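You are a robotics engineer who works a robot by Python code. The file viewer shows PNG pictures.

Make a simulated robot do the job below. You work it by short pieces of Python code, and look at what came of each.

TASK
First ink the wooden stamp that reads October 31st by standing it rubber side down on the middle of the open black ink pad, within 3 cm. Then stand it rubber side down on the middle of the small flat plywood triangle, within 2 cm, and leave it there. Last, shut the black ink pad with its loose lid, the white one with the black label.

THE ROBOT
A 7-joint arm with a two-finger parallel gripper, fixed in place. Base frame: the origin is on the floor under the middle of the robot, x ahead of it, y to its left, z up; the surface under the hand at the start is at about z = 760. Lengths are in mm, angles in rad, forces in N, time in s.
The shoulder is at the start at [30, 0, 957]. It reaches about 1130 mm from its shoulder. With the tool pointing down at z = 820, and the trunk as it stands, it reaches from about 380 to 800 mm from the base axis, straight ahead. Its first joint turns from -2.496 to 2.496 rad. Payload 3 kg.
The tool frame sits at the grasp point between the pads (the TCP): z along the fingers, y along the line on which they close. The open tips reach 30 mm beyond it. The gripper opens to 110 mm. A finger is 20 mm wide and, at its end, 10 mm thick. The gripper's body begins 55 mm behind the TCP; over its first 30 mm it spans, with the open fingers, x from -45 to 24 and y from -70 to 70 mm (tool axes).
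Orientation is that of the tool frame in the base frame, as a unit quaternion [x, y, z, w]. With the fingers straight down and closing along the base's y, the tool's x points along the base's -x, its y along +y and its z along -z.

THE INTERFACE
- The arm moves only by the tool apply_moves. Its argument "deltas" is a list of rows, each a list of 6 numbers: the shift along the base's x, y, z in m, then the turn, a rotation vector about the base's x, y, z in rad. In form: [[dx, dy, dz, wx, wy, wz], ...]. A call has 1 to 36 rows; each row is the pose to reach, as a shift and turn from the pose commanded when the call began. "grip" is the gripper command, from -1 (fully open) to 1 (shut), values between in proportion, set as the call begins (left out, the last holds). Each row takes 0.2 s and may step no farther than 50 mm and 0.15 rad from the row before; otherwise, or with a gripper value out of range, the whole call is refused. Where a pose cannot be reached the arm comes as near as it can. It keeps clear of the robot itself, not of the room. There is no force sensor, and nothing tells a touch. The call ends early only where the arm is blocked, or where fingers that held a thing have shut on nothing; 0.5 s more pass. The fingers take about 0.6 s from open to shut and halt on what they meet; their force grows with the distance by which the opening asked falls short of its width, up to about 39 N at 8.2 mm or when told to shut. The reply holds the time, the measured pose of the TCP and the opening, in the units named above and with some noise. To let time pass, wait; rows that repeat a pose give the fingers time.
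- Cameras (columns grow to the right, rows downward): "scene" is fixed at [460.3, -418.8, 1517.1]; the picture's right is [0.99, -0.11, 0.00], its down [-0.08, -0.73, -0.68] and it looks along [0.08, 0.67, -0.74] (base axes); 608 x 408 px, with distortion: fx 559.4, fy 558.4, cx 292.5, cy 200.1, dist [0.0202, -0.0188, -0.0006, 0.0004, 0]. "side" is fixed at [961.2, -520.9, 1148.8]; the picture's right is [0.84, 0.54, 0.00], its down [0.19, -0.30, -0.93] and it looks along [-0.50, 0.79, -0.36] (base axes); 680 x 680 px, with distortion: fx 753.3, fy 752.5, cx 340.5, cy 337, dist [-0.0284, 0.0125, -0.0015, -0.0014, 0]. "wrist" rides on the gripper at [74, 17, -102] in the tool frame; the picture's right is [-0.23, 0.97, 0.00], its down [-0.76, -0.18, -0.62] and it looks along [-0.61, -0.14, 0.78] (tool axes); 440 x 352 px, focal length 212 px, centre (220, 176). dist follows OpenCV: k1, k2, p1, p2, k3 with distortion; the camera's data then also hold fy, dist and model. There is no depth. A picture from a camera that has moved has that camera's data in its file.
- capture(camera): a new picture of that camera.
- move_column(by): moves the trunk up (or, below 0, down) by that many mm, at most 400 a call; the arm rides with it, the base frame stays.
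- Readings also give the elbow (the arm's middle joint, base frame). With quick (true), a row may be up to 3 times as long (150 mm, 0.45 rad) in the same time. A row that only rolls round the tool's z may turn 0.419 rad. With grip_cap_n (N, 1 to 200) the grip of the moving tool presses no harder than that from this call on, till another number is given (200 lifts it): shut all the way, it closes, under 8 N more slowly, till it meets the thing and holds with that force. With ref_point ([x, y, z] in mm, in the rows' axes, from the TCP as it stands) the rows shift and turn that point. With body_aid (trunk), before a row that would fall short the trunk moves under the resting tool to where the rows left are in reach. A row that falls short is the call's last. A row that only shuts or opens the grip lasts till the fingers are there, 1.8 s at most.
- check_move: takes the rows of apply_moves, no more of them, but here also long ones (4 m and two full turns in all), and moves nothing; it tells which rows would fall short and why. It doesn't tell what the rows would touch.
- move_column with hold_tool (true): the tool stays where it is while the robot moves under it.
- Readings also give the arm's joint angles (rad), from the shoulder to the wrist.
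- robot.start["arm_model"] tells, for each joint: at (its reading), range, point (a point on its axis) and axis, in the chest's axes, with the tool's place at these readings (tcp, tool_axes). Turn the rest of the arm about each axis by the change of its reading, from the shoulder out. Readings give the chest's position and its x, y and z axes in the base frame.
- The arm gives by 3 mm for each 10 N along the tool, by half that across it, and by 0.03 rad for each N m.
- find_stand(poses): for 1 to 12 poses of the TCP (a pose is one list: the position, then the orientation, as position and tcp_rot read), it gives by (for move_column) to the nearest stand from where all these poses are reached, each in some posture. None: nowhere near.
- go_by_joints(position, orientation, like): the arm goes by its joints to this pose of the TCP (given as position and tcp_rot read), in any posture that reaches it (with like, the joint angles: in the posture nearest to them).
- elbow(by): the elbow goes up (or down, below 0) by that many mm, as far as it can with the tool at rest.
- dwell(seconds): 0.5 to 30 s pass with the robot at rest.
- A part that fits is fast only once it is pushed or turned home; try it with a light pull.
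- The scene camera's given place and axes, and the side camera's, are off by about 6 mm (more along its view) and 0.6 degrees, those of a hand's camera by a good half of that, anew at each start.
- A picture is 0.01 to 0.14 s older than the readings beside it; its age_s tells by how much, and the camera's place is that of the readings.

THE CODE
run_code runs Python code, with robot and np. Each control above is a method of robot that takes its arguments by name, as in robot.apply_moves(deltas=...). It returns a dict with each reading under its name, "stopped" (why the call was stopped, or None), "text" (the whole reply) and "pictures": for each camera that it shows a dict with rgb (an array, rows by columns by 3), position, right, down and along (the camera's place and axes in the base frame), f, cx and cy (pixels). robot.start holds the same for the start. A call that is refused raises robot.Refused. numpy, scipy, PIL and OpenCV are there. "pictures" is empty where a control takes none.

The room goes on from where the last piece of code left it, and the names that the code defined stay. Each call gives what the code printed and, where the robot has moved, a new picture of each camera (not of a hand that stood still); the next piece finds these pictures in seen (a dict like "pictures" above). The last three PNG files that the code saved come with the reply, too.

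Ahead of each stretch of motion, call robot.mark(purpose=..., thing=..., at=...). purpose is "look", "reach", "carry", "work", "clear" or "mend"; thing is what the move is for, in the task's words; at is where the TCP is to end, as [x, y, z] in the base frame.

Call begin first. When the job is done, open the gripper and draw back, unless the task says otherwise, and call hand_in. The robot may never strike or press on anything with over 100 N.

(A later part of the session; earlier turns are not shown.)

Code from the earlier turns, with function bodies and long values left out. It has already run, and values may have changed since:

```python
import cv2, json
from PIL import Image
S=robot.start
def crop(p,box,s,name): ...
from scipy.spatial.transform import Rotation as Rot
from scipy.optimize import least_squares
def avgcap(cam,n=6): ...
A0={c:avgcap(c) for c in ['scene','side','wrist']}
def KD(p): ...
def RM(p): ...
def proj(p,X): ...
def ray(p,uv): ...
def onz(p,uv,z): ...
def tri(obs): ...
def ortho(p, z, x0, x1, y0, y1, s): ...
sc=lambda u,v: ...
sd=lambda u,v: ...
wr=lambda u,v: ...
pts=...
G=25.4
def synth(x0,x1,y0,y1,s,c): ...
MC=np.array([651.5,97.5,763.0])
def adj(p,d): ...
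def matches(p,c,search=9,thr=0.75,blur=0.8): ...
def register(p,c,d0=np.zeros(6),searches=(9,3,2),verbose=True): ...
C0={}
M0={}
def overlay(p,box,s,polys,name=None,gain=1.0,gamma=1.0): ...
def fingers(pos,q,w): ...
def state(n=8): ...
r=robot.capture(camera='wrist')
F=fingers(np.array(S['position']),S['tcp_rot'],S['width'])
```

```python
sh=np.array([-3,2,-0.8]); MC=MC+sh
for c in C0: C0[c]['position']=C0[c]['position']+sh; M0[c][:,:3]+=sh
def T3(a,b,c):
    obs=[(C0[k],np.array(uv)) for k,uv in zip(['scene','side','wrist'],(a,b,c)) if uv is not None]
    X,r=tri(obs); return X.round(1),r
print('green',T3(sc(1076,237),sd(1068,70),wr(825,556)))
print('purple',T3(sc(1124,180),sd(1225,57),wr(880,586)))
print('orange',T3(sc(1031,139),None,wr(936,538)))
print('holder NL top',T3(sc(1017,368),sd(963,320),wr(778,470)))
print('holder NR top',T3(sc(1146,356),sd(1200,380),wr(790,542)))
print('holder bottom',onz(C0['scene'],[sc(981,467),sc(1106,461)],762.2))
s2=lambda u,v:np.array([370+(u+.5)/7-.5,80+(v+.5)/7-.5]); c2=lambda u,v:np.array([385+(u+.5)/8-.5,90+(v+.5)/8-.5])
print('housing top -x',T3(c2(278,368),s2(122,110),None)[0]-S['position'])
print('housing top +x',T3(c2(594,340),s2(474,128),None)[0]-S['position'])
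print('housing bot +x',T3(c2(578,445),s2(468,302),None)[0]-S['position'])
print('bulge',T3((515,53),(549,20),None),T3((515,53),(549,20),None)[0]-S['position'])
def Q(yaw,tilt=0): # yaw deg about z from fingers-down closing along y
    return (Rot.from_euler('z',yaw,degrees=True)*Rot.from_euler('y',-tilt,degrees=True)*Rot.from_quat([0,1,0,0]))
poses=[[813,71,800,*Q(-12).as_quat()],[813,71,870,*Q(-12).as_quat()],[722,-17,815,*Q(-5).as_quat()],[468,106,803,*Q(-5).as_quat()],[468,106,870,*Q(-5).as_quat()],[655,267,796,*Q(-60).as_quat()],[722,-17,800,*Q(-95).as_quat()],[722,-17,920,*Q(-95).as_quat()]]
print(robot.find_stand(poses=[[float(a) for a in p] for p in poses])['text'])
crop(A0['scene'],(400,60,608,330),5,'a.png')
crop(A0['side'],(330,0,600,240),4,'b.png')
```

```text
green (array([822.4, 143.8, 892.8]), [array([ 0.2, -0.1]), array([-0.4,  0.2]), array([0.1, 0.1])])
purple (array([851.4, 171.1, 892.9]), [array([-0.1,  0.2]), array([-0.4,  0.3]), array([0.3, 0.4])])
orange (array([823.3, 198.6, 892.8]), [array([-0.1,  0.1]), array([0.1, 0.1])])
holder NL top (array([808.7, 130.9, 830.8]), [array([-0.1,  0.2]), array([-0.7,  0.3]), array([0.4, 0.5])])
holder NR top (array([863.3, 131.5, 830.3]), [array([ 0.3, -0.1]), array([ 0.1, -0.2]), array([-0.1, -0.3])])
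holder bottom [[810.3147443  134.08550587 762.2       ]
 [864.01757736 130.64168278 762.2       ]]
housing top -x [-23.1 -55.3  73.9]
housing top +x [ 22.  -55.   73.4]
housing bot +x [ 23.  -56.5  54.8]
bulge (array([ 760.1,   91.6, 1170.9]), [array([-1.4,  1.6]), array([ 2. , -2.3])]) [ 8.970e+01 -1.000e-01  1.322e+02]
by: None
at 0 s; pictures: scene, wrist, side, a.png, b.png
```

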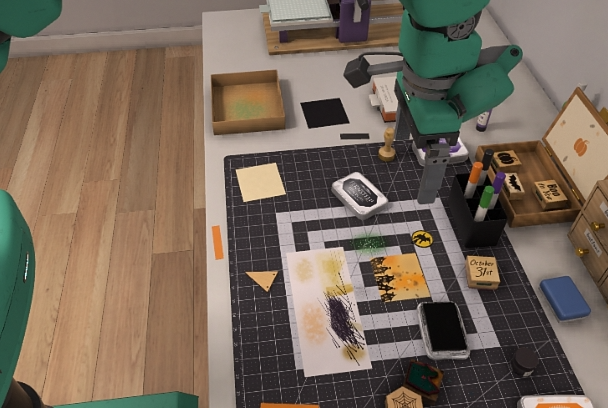

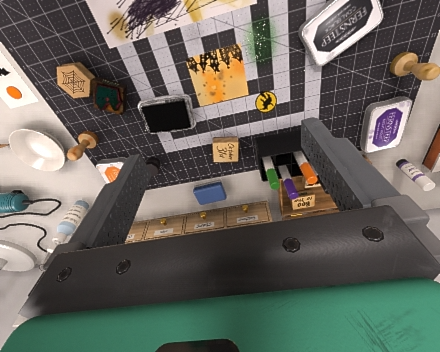

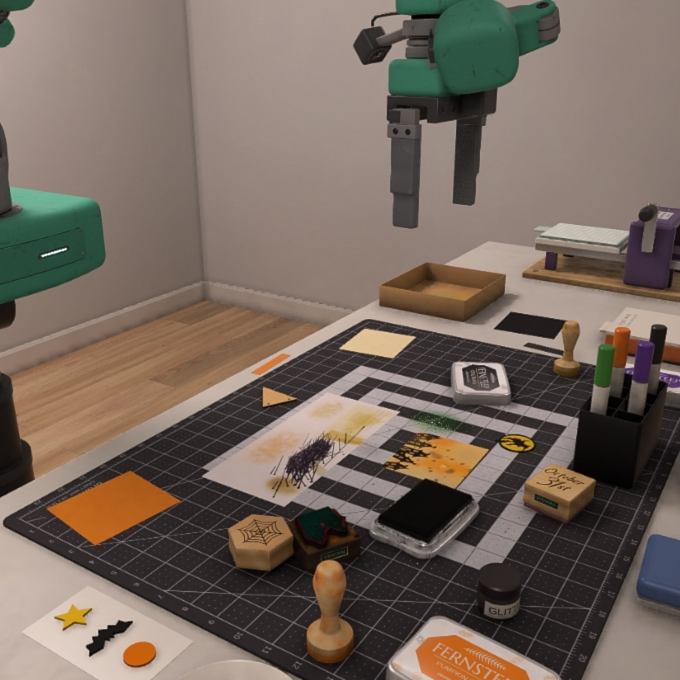

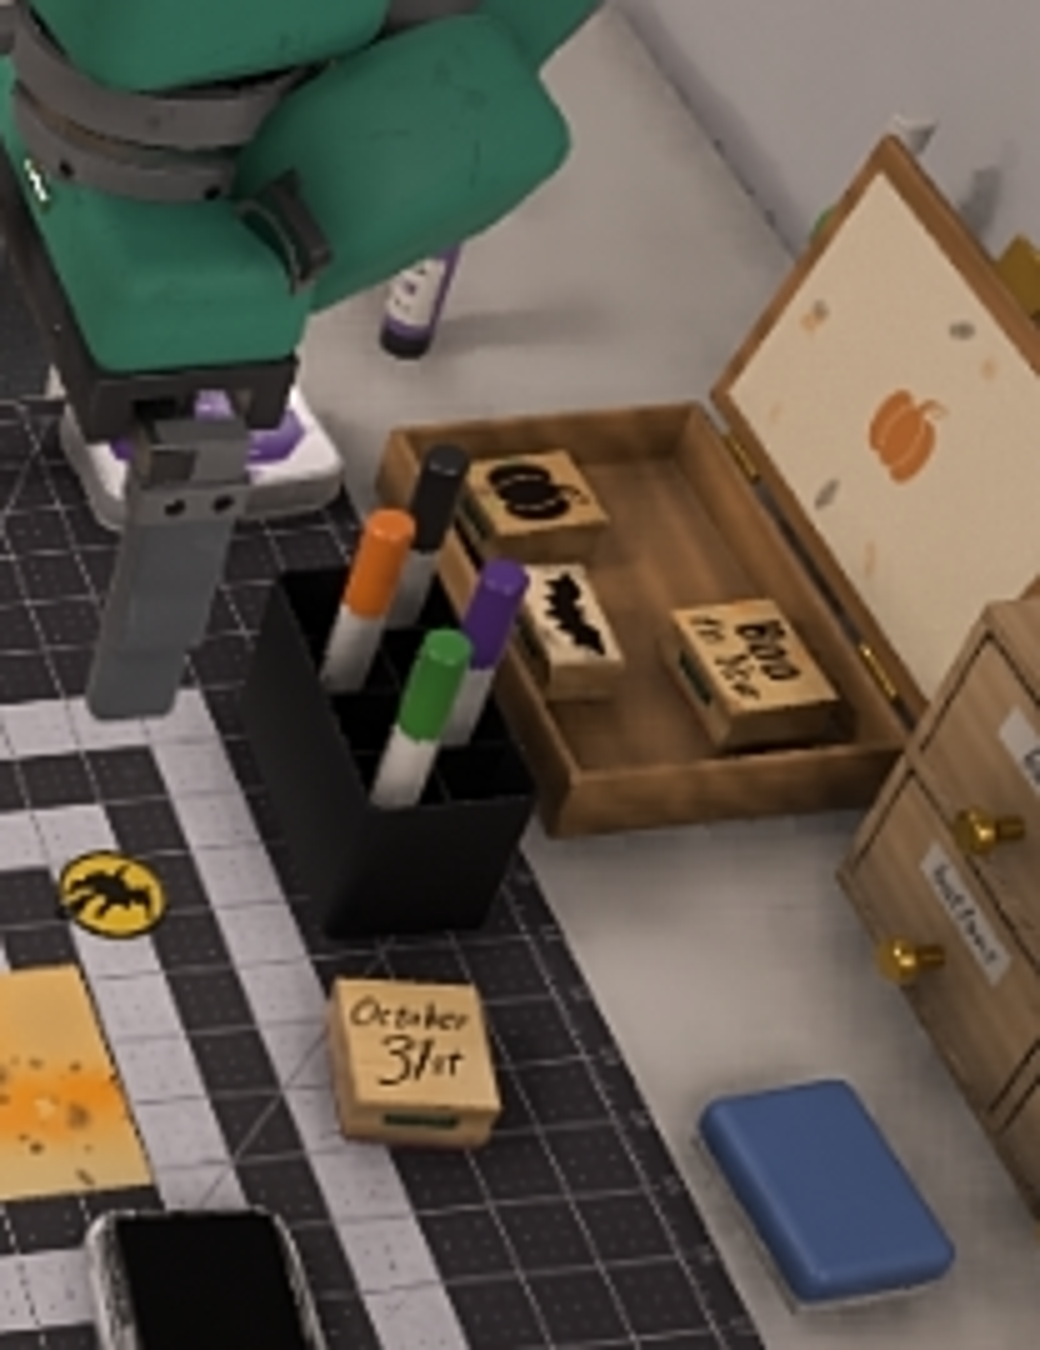

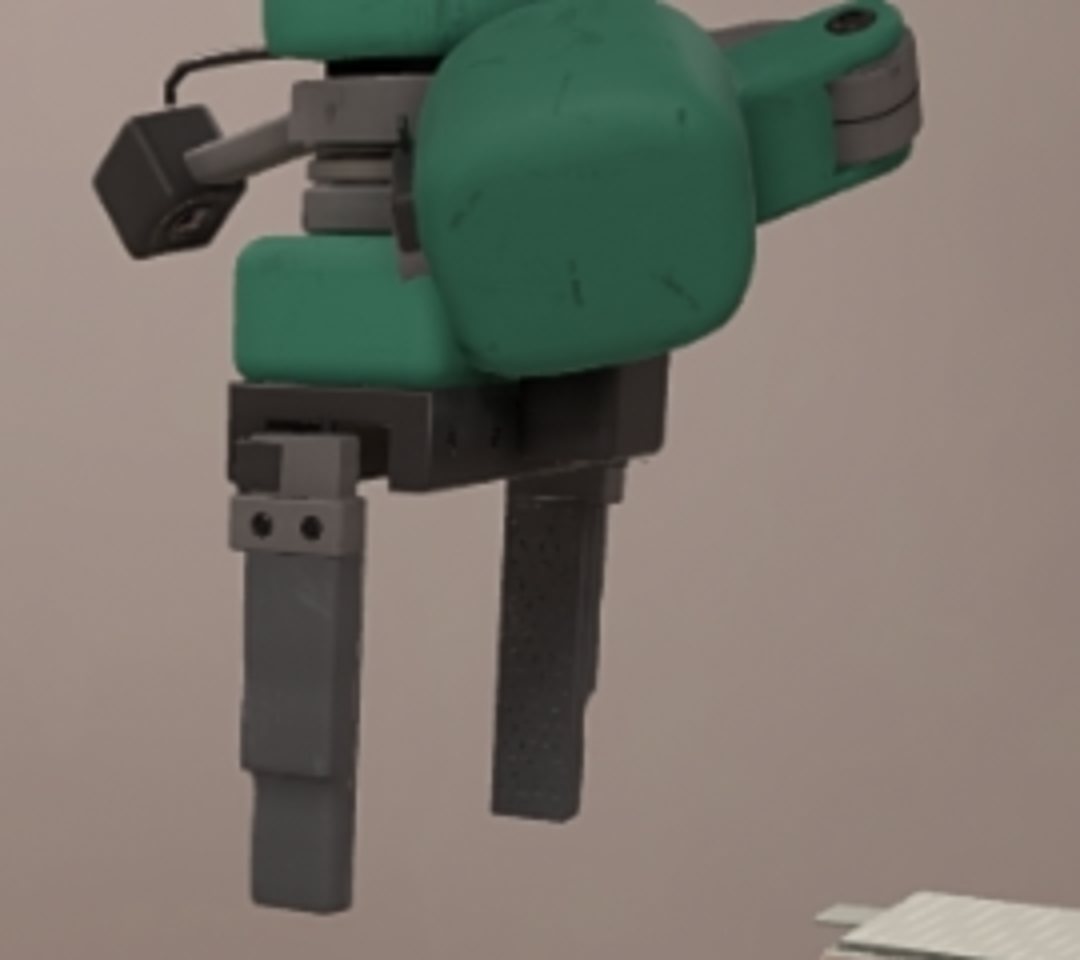

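```python
for p in poses: print(np.round(p,2),robot.find_stand(poses=[[float(a) for a in p]])['text'])
cmdP=np.array(S['position'],float); cmdR=Rot.from_quat(S['tcp_rot'])
def row(p,R): return [float(a) for a in np.r_[(np.array(p)-cmdP)/1000,(R*cmdR.inv()).as_rotvec()]]
for t in (0,3,6,10,15):
    print(t,Q(-12,t).apply([0,0,1]).round(2),robot.check_move(deltas=[row([800,60,900],Q(-12,t)),row([813,71,800],Q(-12,t)),row([722,-17,850],Q(-12,t)),row([722,-17,815],Q(-12,t)),row([468,106,850],Q(-12,t)),row([468,106,803],Q(-12,t))])['text'])
```

```text
[8.13e+02 7.10e+01 8.00e+02 1.00e-01 9.90e-01 0.00e+00 0.00e+00] by: None
[8.13e+02 7.10e+01 8.70e+02 1.00e-01 9.90e-01 0.00e+00 0.00e+00] by: None
[ 7.22e+02 -1.70e+01  8.15e+02  4.00e-02  1.00e+00  0.00e+00  0.00e+00] by: 0.0
[4.68e+02 1.06e+02 8.03e+02 4.00e-02 1.00e+00 0.00e+00 0.00e+00] by: 0.0
[4.68e+02 1.06e+02 8.70e+02 4.00e-02 1.00e+00 0.00e+00 0.00e+00] by: 0.0
[6.55e+02 2.67e+02 7.96e+02 5.00e-01 8.70e-01 0.00e+00 0.00e+00] by: 0.0
[ 7.22e+02 -1.70e+01  8.00e+02  7.40e-01  6.80e-01  0.00e+00  0.00e+00] by: 0.0
[ 7.22e+02 -1.70e+01  9.20e+02  7.40e-01  6.80e-01  0.00e+00  0.00e+00] by: 0.0
0 [ 0.  0. -1.] would fall short: row 2 (row 2: the arm can't take that pose from this posture; short by 80.0 mm and 0.0 rad; another posture of the arm reaches the last pose; with body_aid the robot looks for a place from which the rows are in reach)
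3 [ 0.05 -0.01 -1.  ] every row is in reach
6 [ 0.1  -0.02 -0.99] every row is in reach
10 [ 0.17 -0.04 -0.98] every row is in reach
15 [ 0.25 -0.05 -0.97] every row is in reach
at 0 s; pictures: scene, wrist, side
```

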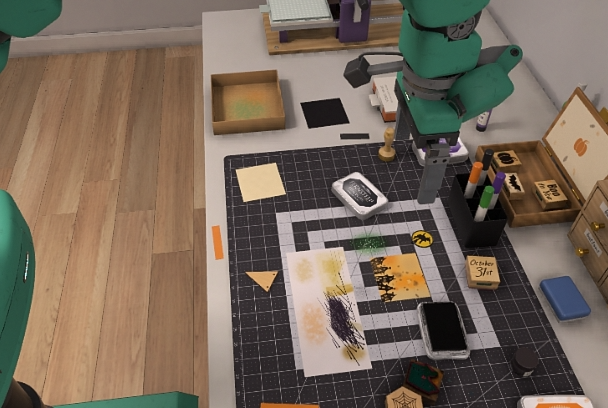

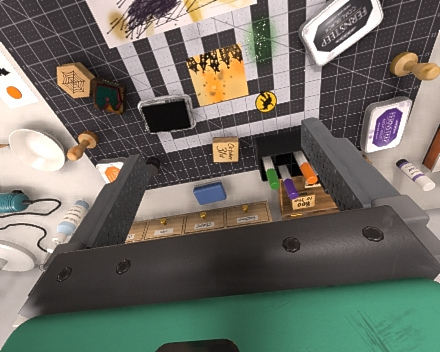

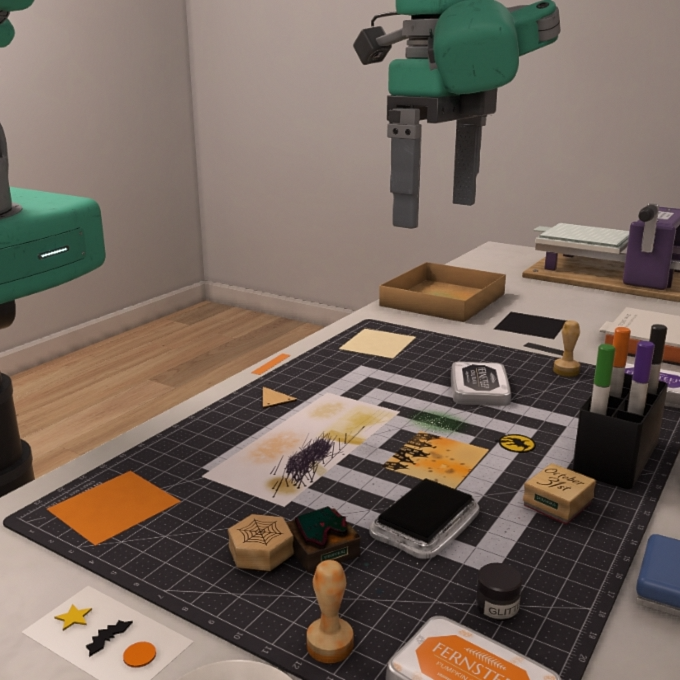

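```python
def rrect(cx,cy,z,a,b,yaw,r=0.01,n=6):
    P=[]
    for k,(sx,sy) in enumerate([(1,1),(-1,1),(-1,-1),(1,-1)]):
        for t in np.linspace(k*np.pi/2,(k+1)*np.pi/2,n):
            P.append([sx*(a/2-r)+r*np.cos(t),sy*(b/2-r)+r*np.sin(t)])
    P=np.array(P+P[:1]); c,s=np.cos(np.radians(yaw)),np.sin(np.radians(yaw))
    return np.c_[P@np.array([[c,s],[-s,c]])+[cx,cy],np.full(len(P),z)]
def multi(cams,ctr,rad,polys,name,size=520,gamma=.8):
    ims=[]
    for p in cams:
        uv=proj(p,ctr)[0]; d=(np.array(ctr)-p['position'])@p['along']; h=int(rad*p['f']/d)+1
        H,W=p['rgb'].shape[:2]
        box=(max(0,int(uv[0])-h),max(0,int(uv[1])-h),min(W,int(uv[0])+h),min(H,int(uv[1])+h))
        s=max(1,size//(2*h)); im=overlay(p,box,s,polys,gamma=gamma)
        o=np.zeros((size,size,3),np.uint8); o[:im.shape[0],:im.shape[1]]=im[:size,:size]; ims.append(o)
    Image.fromarray(np.hstack(ims)).save(name)
CL=[C0['scene'],C0['side'],C0['wrist']]
multi(CL,[813,71,778],42,[rrect(813,71,786.2,45,48,-12),rrect(813,71,767.2,45,48,-12)],'a.png')
multi(CL,[722,-17,772],65,[rrect(724,-17,778,53,80,-5),rrect(724,-17,762.2,70,97,-5,10)],'b.png')
tp=onz(C0['scene'],[sc(101,568),sc(235,565),sc(191,647)],765.2);print(tp,tp.mean(0))
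multi(CL[:2],tp.mean(0),42,[np.r_[tp,tp[:1]]],'c.png',size=700)
```

```text
[[433.81738809 125.85824938 765.2       ]
 [488.7777539  120.49478816 765.2       ]
 [467.27214944  82.8614635  765.2       ]] [463.28909715 109.73816701 765.2       ]
at 0 s; pictures: a.png, b.png, c.png
```

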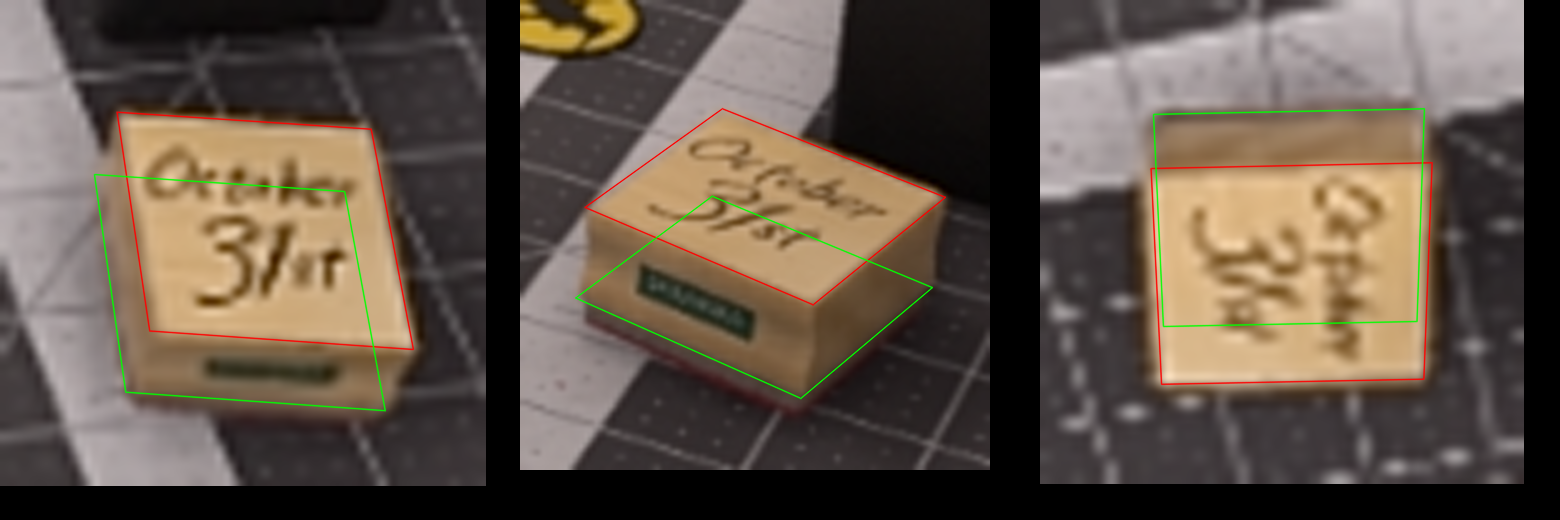

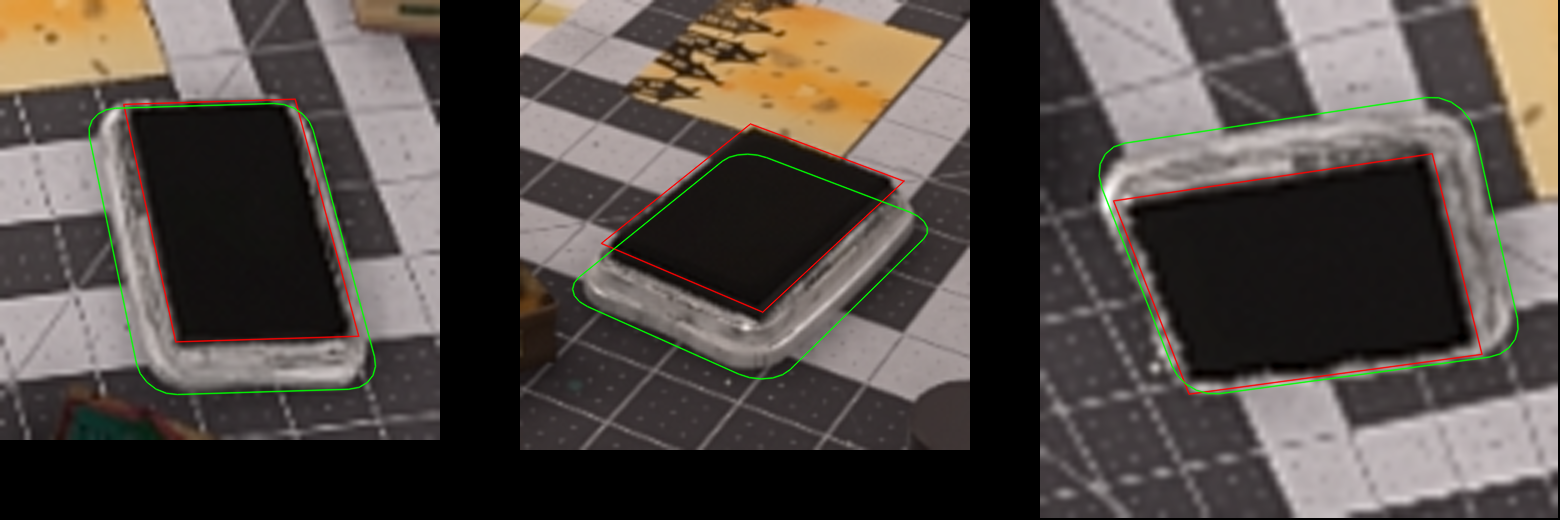

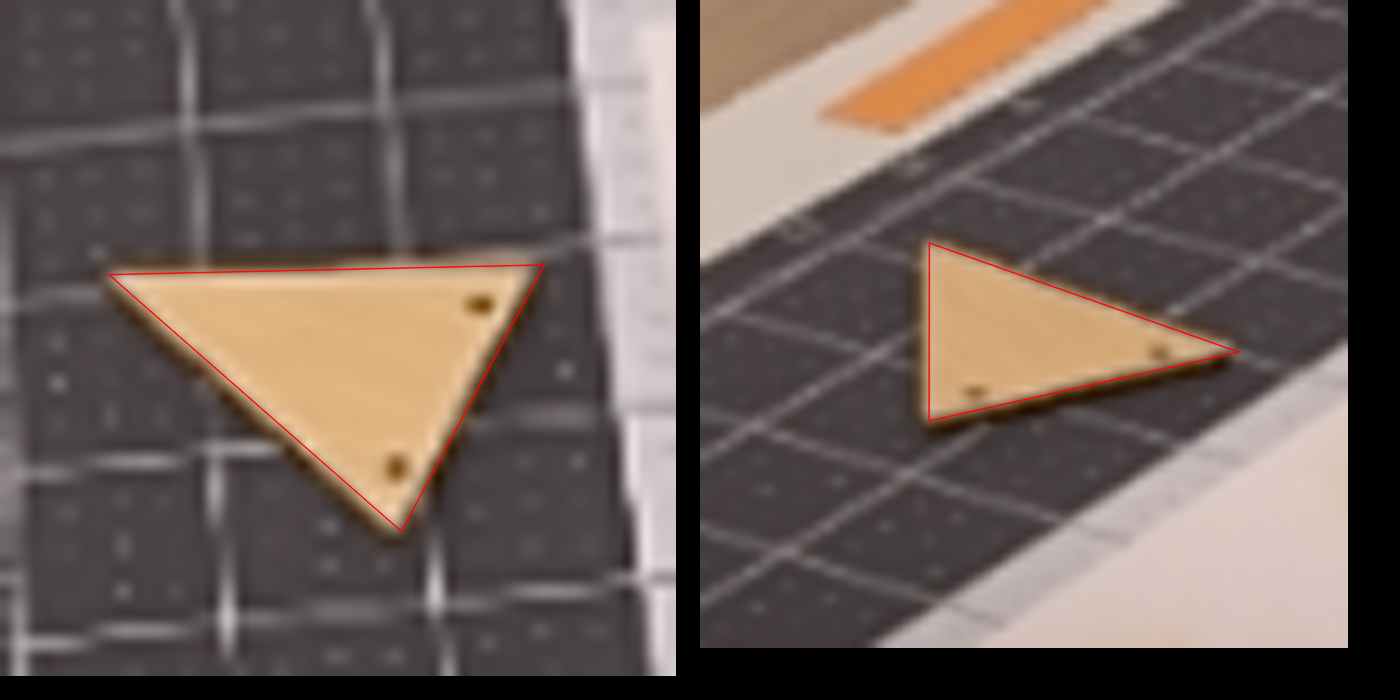

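```python
from scipy.spatial.transform import Slerp
cmdP=np.array([670.0,91.7,1039.0]); cmdR=Q(0)
LOG=[]
def gripw(w): return float(1-2*w/110)
def plan(way,R1=None,vmax=40,wmax=.12,rad=40,rs=(0,1),nmin=3):
    W=[cmdP]+[np.array(w,float) for w in way]; P=[W[0]]
    for i in range(1,len(W)-1):
        a,b,c=W[i-1:i+2]; la,lc=np.linalg.norm(b-a),np.linalg.norm(c-b)
        ra=min(rad,la*(.8 if i==1 else .5)); rc=min(rad,lc*(.8 if i==len(W)-2 else .5))
        p0=b+(a-b)/la*ra;p2=b+(c-b)/lc*rc
        P+=[(1-t)**2*p0+2*t*(1-t)*b+t*t*p2 for t in np.linspace(0,1,20)]
    P=np.array(P+[W[-1]]); s=np.r_[0,np.cumsum(np.linalg.norm(np.diff(P,axis=0),axis=1))]+np.arange(len(P))*1e-9
    R1=cmdR if R1 is None else R1; sl=Slerp([0,1],Rot.concatenate([cmdR,R1])); ang=(R1*cmdR.inv()).magnitude()
    for n in range(nmin,37):
        t=(np.arange(n)+.5)/n; v=np.minimum(1,np.minimum(t,1-t)/.28); u=np.cumsum(v)/v.sum()
        w=np.clip((u-rs[0])/(rs[1]-rs[0]),0,1)
        if np.diff(np.r_[0,u]).max()*s[-1]<=vmax and np.diff(np.r_[0,w]).max()*ang<=wmax: break
    return [(np.array([np.interp(a*s[-1],s,P[:,k]) for k in range(3)]),sl(b)) for a,b in zip(u,w)]
def run(pl,**kw):
    global cmdP,cmdR,last
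    rows=[row(p,R) for p,R in pl]
    ck=robot.check_move(deltas=rows)['text']
    if 'every row is in reach' not in ck: print('NOT RUN',ck); return None
    r=robot.apply_moves(deltas=rows,**kw); last=r
    if r['stopped'] is None: cmdP,cmdR=pl[-1][0].copy(),pl[-1][1]
    LOG.append((cmdP.copy(),cmdR,r['position'],r['tcp_rot'],r['width']))
    print(len(rows),'rows; stopped',r['stopped'],'t',r['time_s'],'pos',r['position'],'err',(np.array(r['position'])-cmdP).round(1),'rot err deg',np.degrees((Rot.from_quat(r['tcp_rot'])*cmdR.inv()).as_rotvec()).round(2),'w',r['width'],'chest',r['chest position'])
    return r
RS=Q(-11.5,10); zd=RS.apply([0,0,1])
gS=np.array([813,71,778])-22*zd; preS=gS-60*zd; print(gS,preS)
robot.mark(purpose='reach',thing='the wooden stamp that reads October 31st',at=[float(a) for a in gS])
r=run(plan([gS-140*zd+[-5,-4,0],preS],RS,rad=70,rs=(0,.75)),grip=gripw(70))
A1={c:avgcap(c,4) for c in ['scene','side','wrist']}
def fixed(A,c): 
    q=dict(C0[c]); q['rgb']=A[c]['rgb']; return q
W1,d1,m1=register(A1['wrist'],MC,[-3.2,.75,-4.6,.0027,-.0108,.001])
F=fingers(np.array(r['position']),r['tcp_rot'],r['width'])
multi([fixed(A1,'scene'),fixed(A1,'side')],np.array(r['position'])+[0,0,-30],70,F,'a.png',size=700)
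overlay(W1,(60,40,400,260),4,[rrect(813,71,786.2,45,48,-11.5)]+F,'b.png');
```

```text
[809.25643294  71.76163733 799.66577057] [799.04670458  73.83883004 858.75423575]
8 rows; stopped None t 2.8 pos [797.8, 74.6, 859.2] err [-1.2  0.8  0.4] rot err deg [-0.01  0.2  -0.03] w 70.0 chest [0.2, -0.6, 1040.8]
36 med res 0.304 d [-3.31  0.69 -5.35] [-0.023 -0.733  0.068]
at 3 s; pictures: scene, wrist, side, a.png, b.png
```

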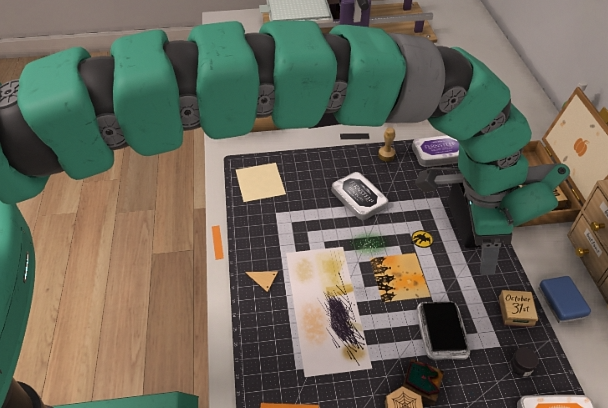

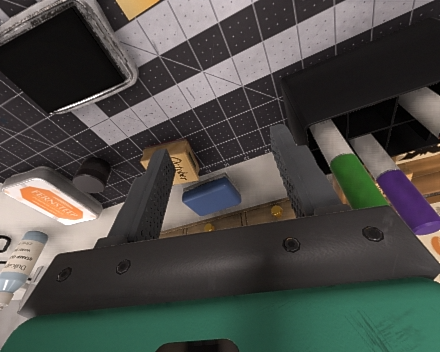

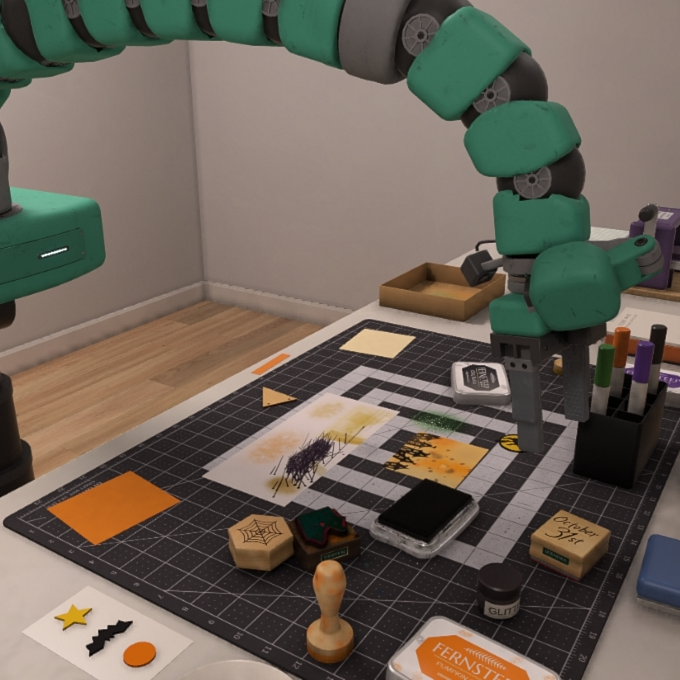

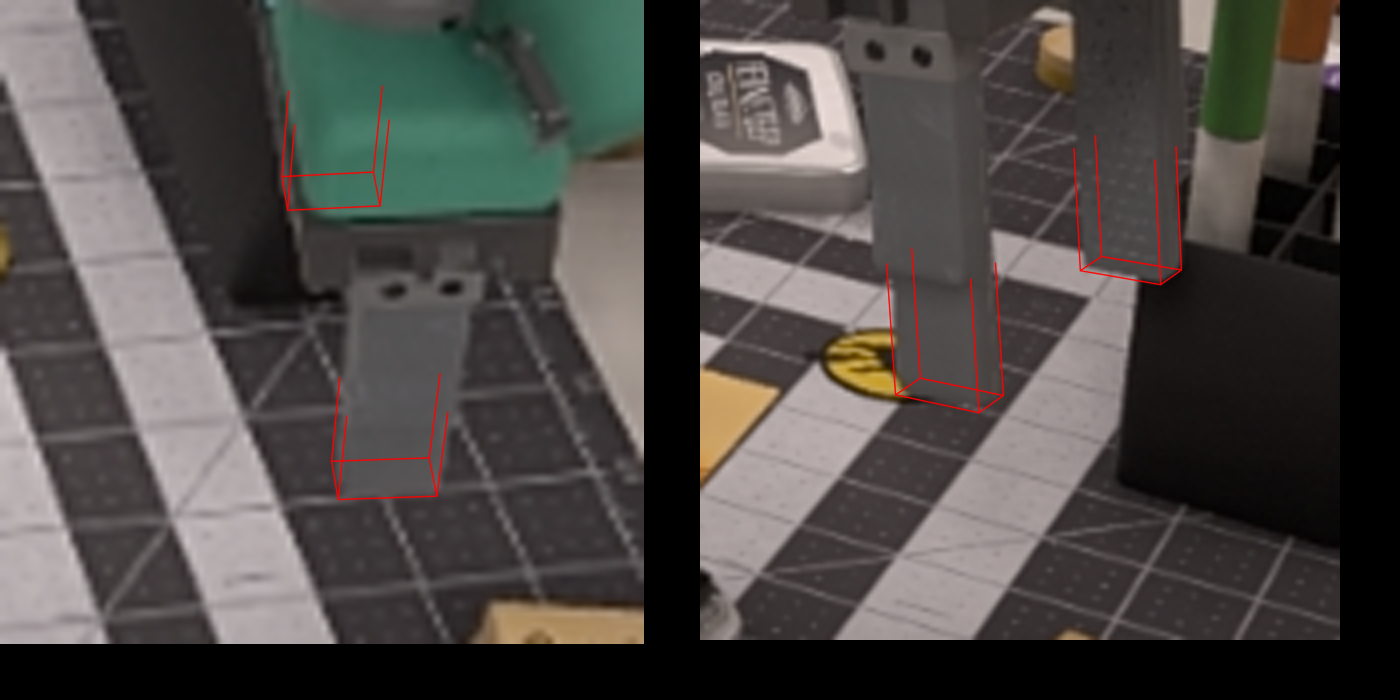

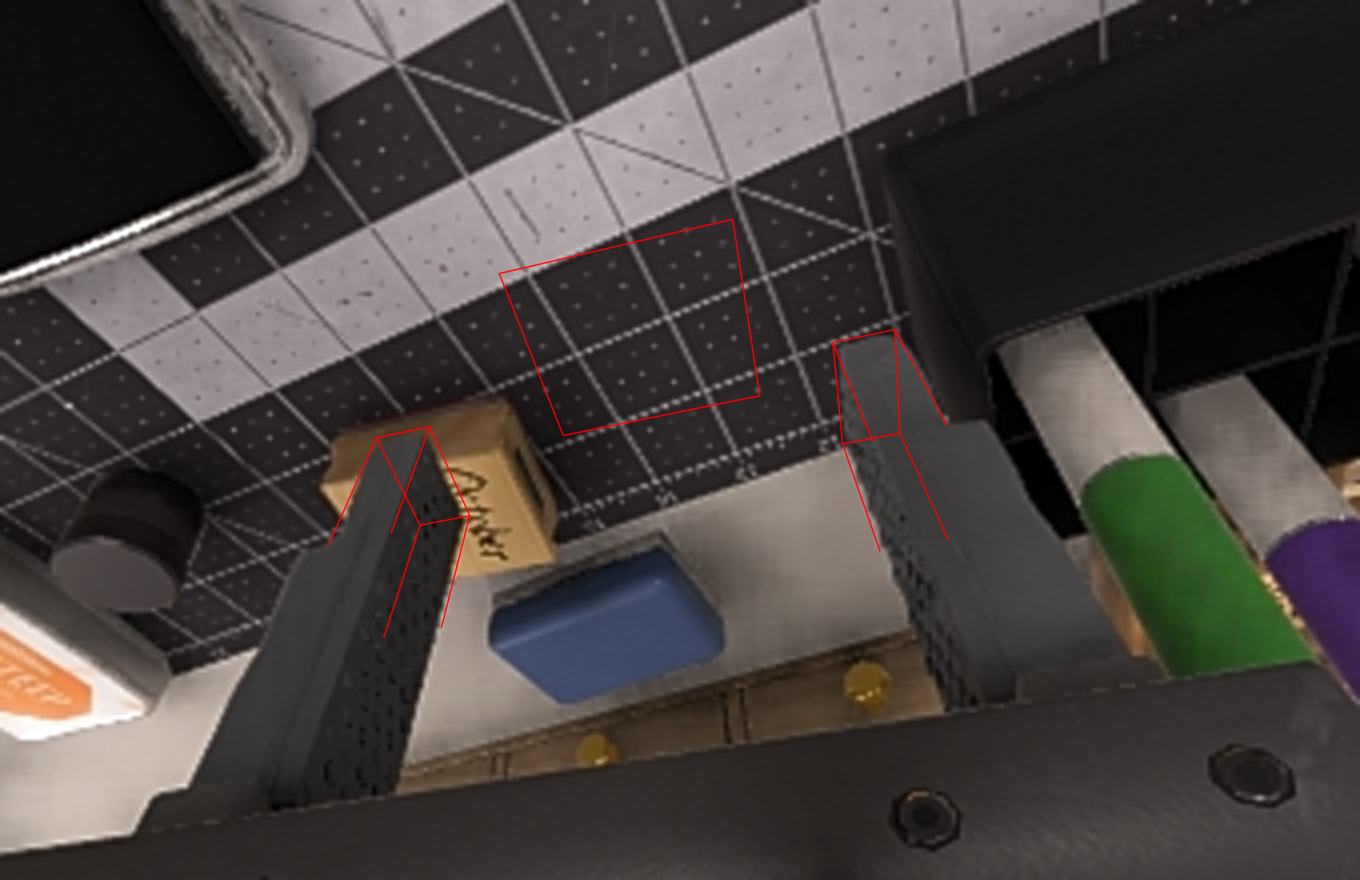

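```python
A1={c:avgcap(c,4) for c in ['scene','side','wrist']}
W1['rgb']=A1['wrist']['rgb']
CL1=[fixed(A1,'scene'),fixed(A1,'side'),W1]
k=onz(C0['side'],[(531,534),(565,509),(610,529),(577,558)],786.2);print(k,k.mean(0))
k2=onz(C0['scene'],[(502,291),(531,291),(537,319),(507,319)],786.2);print(k2,k2.mean(0))
c=(k.mean(0)+k2.mean(0))/2
multi(CL1,[*c[:2],778],42,[rrect(*c[:2],786.2,45,48,-12),rrect(*c[:2],767.2,45,48,-12)],'a.png')
df=lambda a,b:np.clip(abs(a['rgb'].astype(float)-b['rgb'])*4,0,255).astype(np.uint8)
Image.fromarray(df(A0['scene'],A1['scene'])).resize((1216,816)).save('b.png')
Image.fromarray(df(A0['side'],A1['side'])).save('c.png')
```

```text
[[817.92593179 -19.47612664 786.2       ]
 [830.42548516  29.73065646 786.2       ]
 [869.99379806  20.78710518 786.2       ]
 [858.06311024 -30.50795901 786.2       ]] [8.44102081e+02 1.33418995e-01 7.86200000e+02]
[[827.35305594  25.09484857 786.2       ]
 [871.45944456  19.67035175 786.2       ]
 [860.35753479 -28.57440333 786.2       ]
 [816.4769472  -23.22438876 786.2       ]] [843.91174562  -1.75839794 786.2       ]
at 3 s; pictures: a.png, b.png, c.png
```

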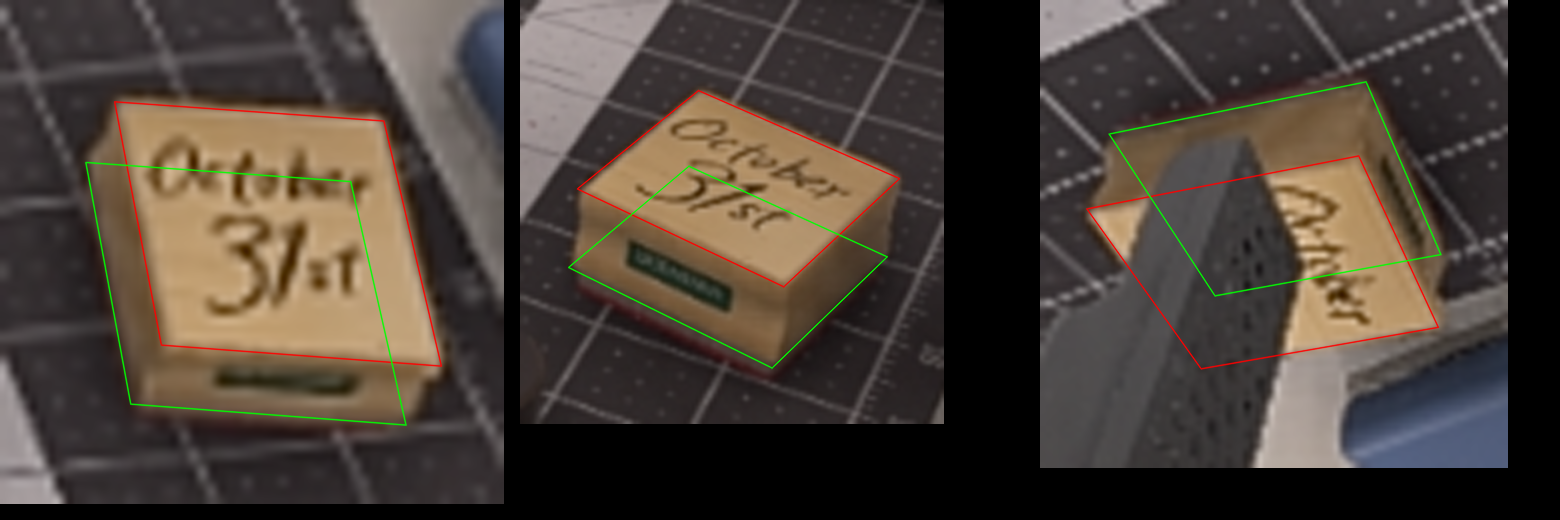

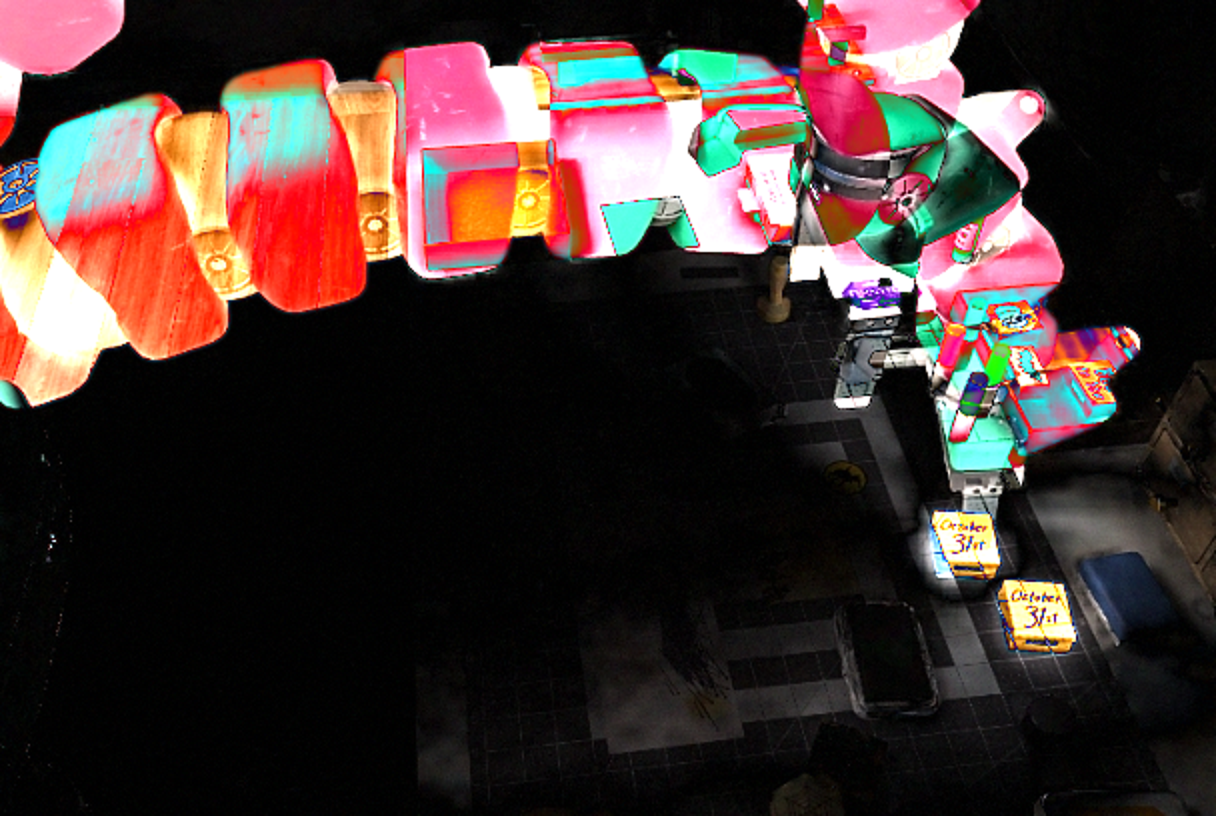

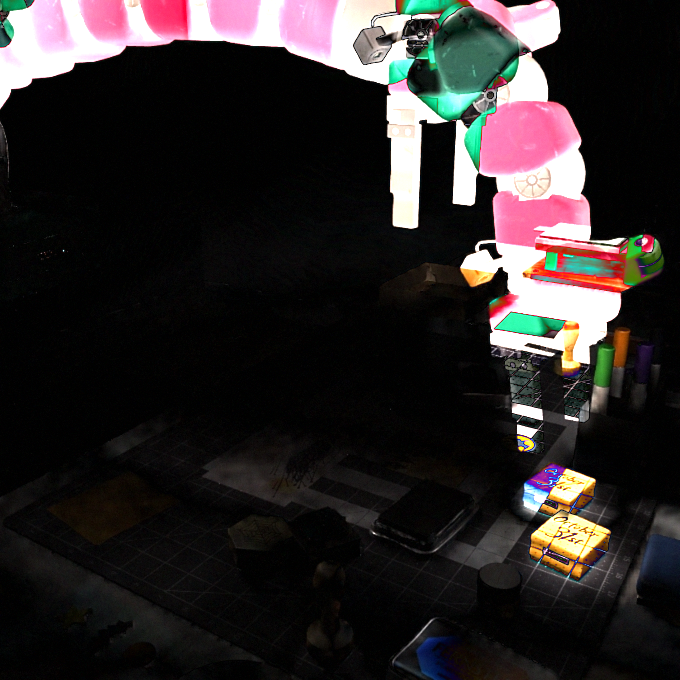

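```python
cS=np.array([844,-0.8,778]); gS=cS-22*zd+[0.5,-0.4,0]; preS=gS-32*zd
print(robot.check_move(deltas=[row(gS-60*zd,RS),row(gS,RS),row(gS+[0,0,50],RS)])['text'])
robot.mark(purpose='reach',thing='the wooden stamp that reads October 31st',at=[float(a) for a in gS])
r=run(plan([gS-60*zd,preS],RS,rad=40,vmax=35))
if r is not None:
    p=robot.capture(camera='side')['pictures']['side']
    a=p['rgb'][545:580,540:612].astype(np.float32); b=A1['side']['rgb'][545:580,540:612].astype(np.float32)
    cc=np.corrcoef(a.ravel(),b.ravel())[0,1]; print('same',cc)
    if cc>.93: r=run(plan([gS],vmax=14))
    A2={c:avgcap(c,3) for c in ['scene','side','wrist']}
    F=fingers(np.array(r['position']),r['tcp_rot'],r['width'])
    multi([fixed(A2,'scene'),fixed(A2,'side')],cS,70,F,'a.png',size=700)
```

```text
every row is in reach
4 rows; stopped None t 4.0 pos [835.3, -0.1, 831.4] err [-0.  -0.8  0.2] rot err deg [-0.01  0.31  0.08] w 70.0 chest [0.2, -0.6, 1040.8]
same 0.9883955790484549
4 rows; stopped None t 5.4 pos [840.9, 0.1, 801.7] err [0.1 0.5 2. ] rot err deg [-0.12  0.21 -0.04] w 70.0 chest [0.4, -0.6, 1040.8]
at 5 s; pictures: scene, wrist, side, a.png
```

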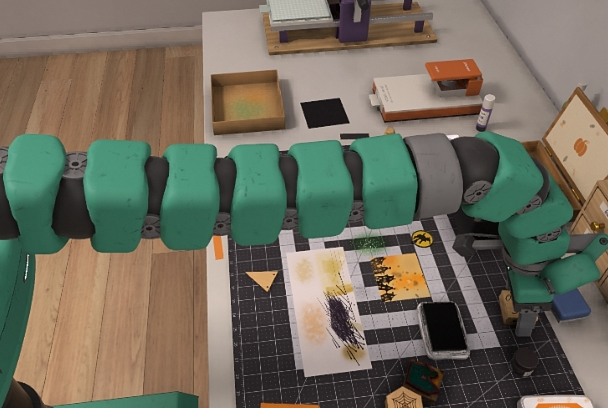

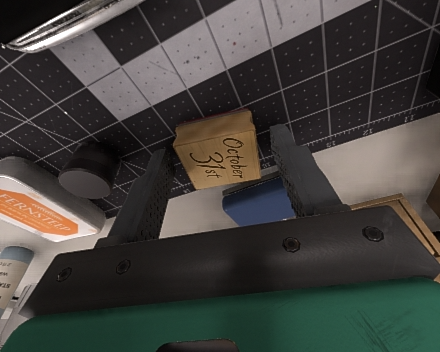

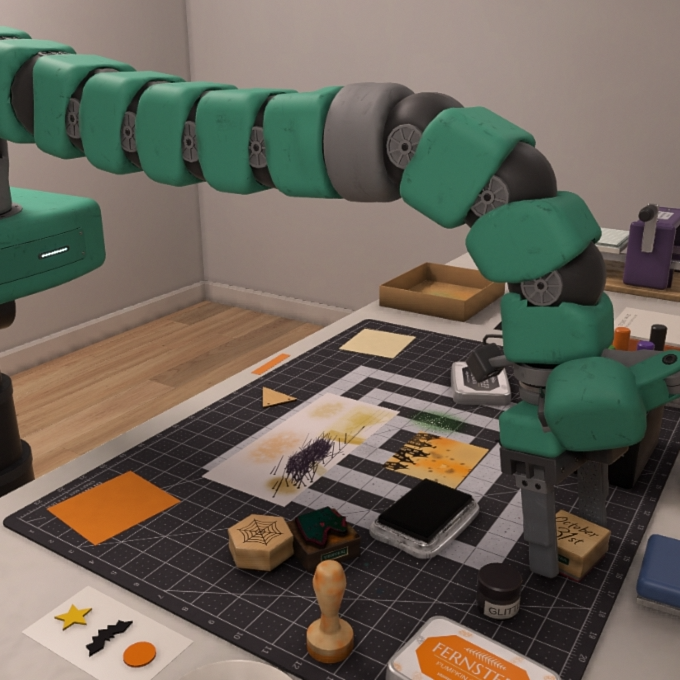

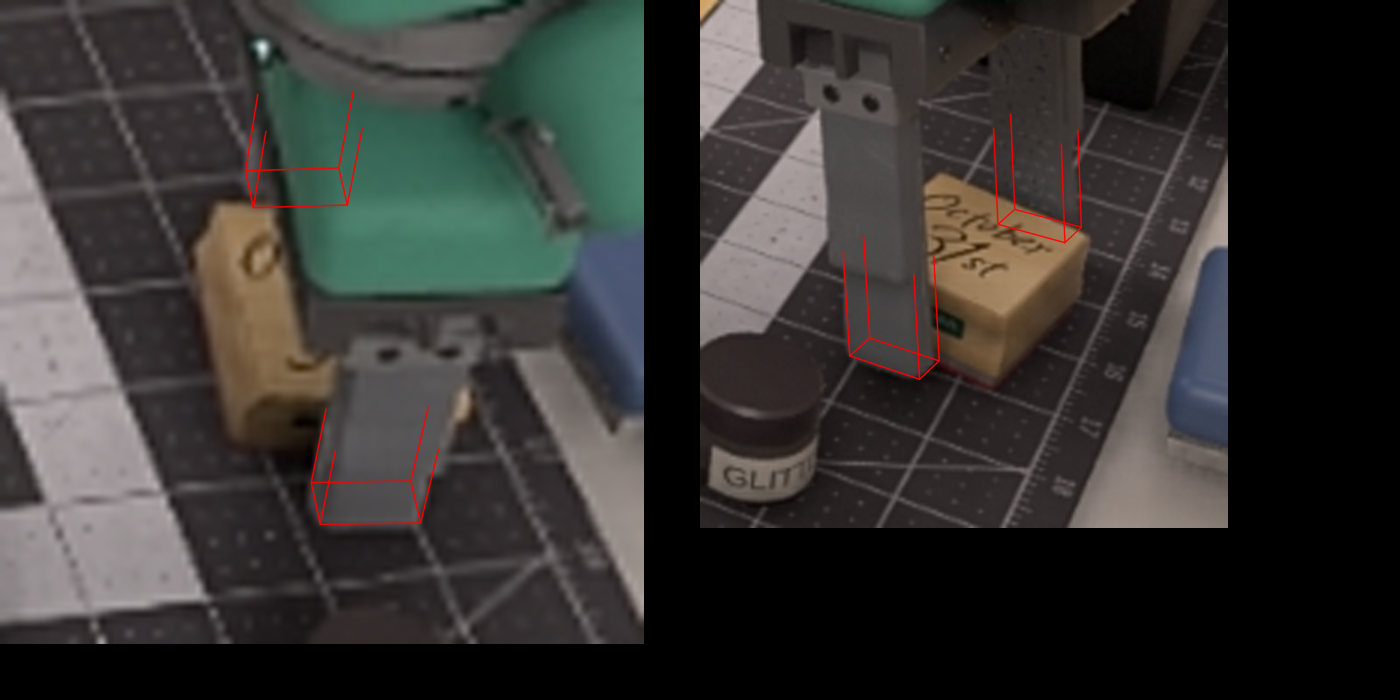

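```python
W2,d2,m2=register(A2['wrist'],MC,d1,searches=(4,2))
r=run([(cmdP,cmdR)],grip=1.0)
gpos=np.array(r['position'])
if 42<r['width']<51:
    offS=np.array([840.9,-0.4,0])-[844,-0.8,0]; offS[2]=(gpos[2]+799.7)/2-762.2
    padT=np.array([723.5,-17,778])+offS
    robot.mark(purpose='carry',thing='the wooden stamp, to the open black ink pad',at=[float(a) for a in padT])
    r=run(plan([cmdP+[-6,0,50],padT+[0,0,38],padT+[0,0,8]],vmax=35,rad=32))
    A3={c:avgcap(c,3) for c in ['scene','side','wrist']}
    W3,d3,m3=register(A3['wrist'],MC,d1,searches=(4,2))
    c=np.array(r['position'])-offS
    multi([fixed(A3,'scene'),fixed(A3,'side'),W3],c,60,[rrect(*c[:2],c[2]+24,45,48,-11.5),rrect(*c[:2],c[2],42,45,-11.5),rrect(723.5,-17,778,50,77,-5)],'a.png')
```

```text
18 med res 0.296 d [-2.61  0.87 -7.14] [-0.043 -0.69   0.084]
1 rows; stopped None t 6.8 pos [840.5, -0.0, 800.4] err [-0.3  0.4  0.7] rot err deg [-0.15 -0.02 -0.04] w 47.8 chest [0.3, -0.6, 1040.8]
7 rows; stopped None t 8.8 pos [719.6, -17.6, 825.5] err [-0.8 -1.   1.7] rot err deg [-0.15 -0.02 -0.04] w 47.8 chest [0.6, -0.4, 1040.6]
41 med res 0.207 d [-2.87  0.18 -5.53] [ 0.028 -0.821  0.147]
at 9 s; pictures: scene, wrist, side, a.png
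```

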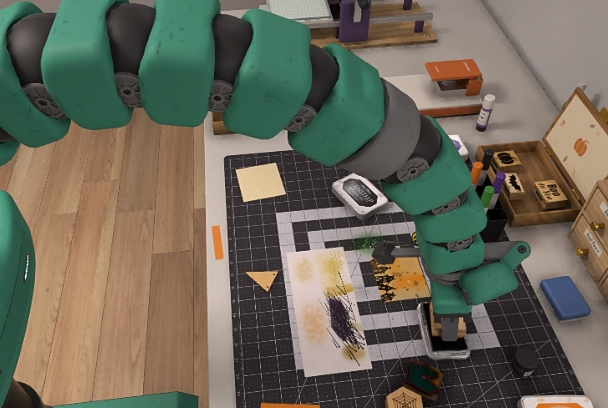

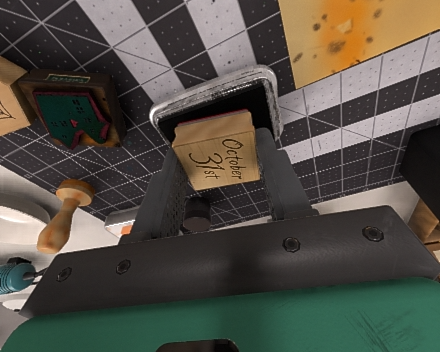

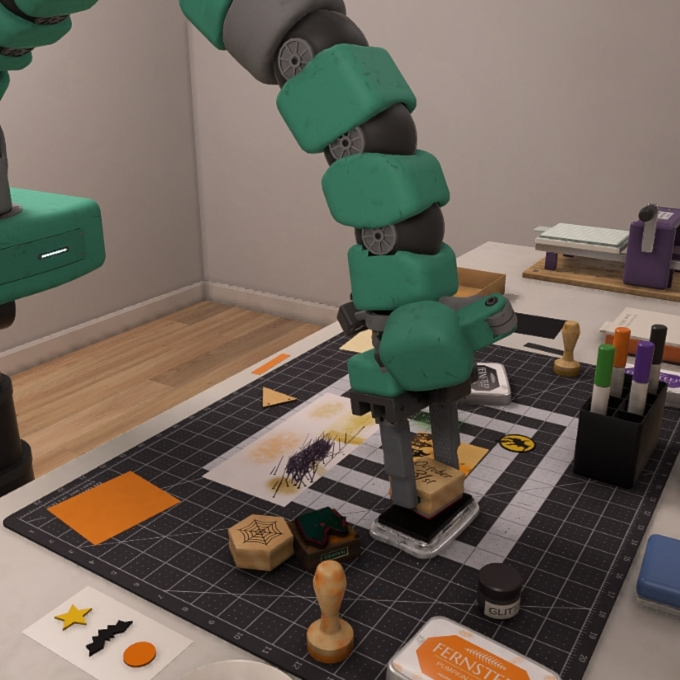

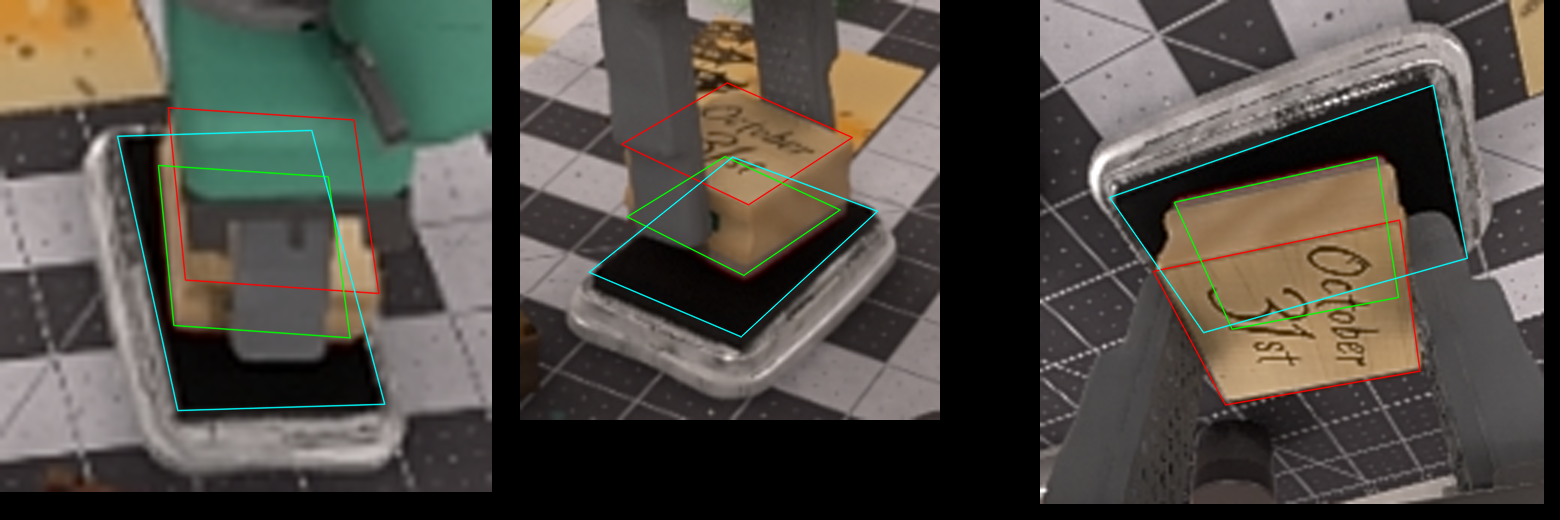

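```python
RS2=Q(-6,10)
offS2=Rot.from_euler('z',5.5,degrees=True).apply(offS)
padT=np.array([723.5,-17,778])+offS2
robot.mark(purpose='work',thing='ink the wooden stamp on the open black ink pad',at=[float(a) for a in padT])
r=run(plan([padT+[0,0,-4]],RS2,vmax=6,rs=(0,.55)))
A4={c:avgcap(c,3) for c in ['scene','side','wrist']}
W4,d4,m4=register(A4['wrist'],MC,d1,searches=(4,2))
c=np.array(r['position'])-offS2;print(c)
multi([fixed(A4,'scene'),fixed(A4,'side'),W4],c,60,[rrect(*c[:2],c[2]+24,45,48,-6)],'a.png')
```

```text
3 rows; stopped None t 9.7 pos [720.2, -18.7, 817.8] err [-0.2 -1.8  6. ] rot err deg [-0.13  0.13 -0.34] w 47.8 chest [0.3, -0.4, 1040.7]
42 med res 0.21 d [-4.07 -0.49 -5.09] [ 0.139 -0.796  0.191]
[723.32406652 -18.80103665 779.95      ]
at 10 s; pictures: scene, wrist, side, a.png
```

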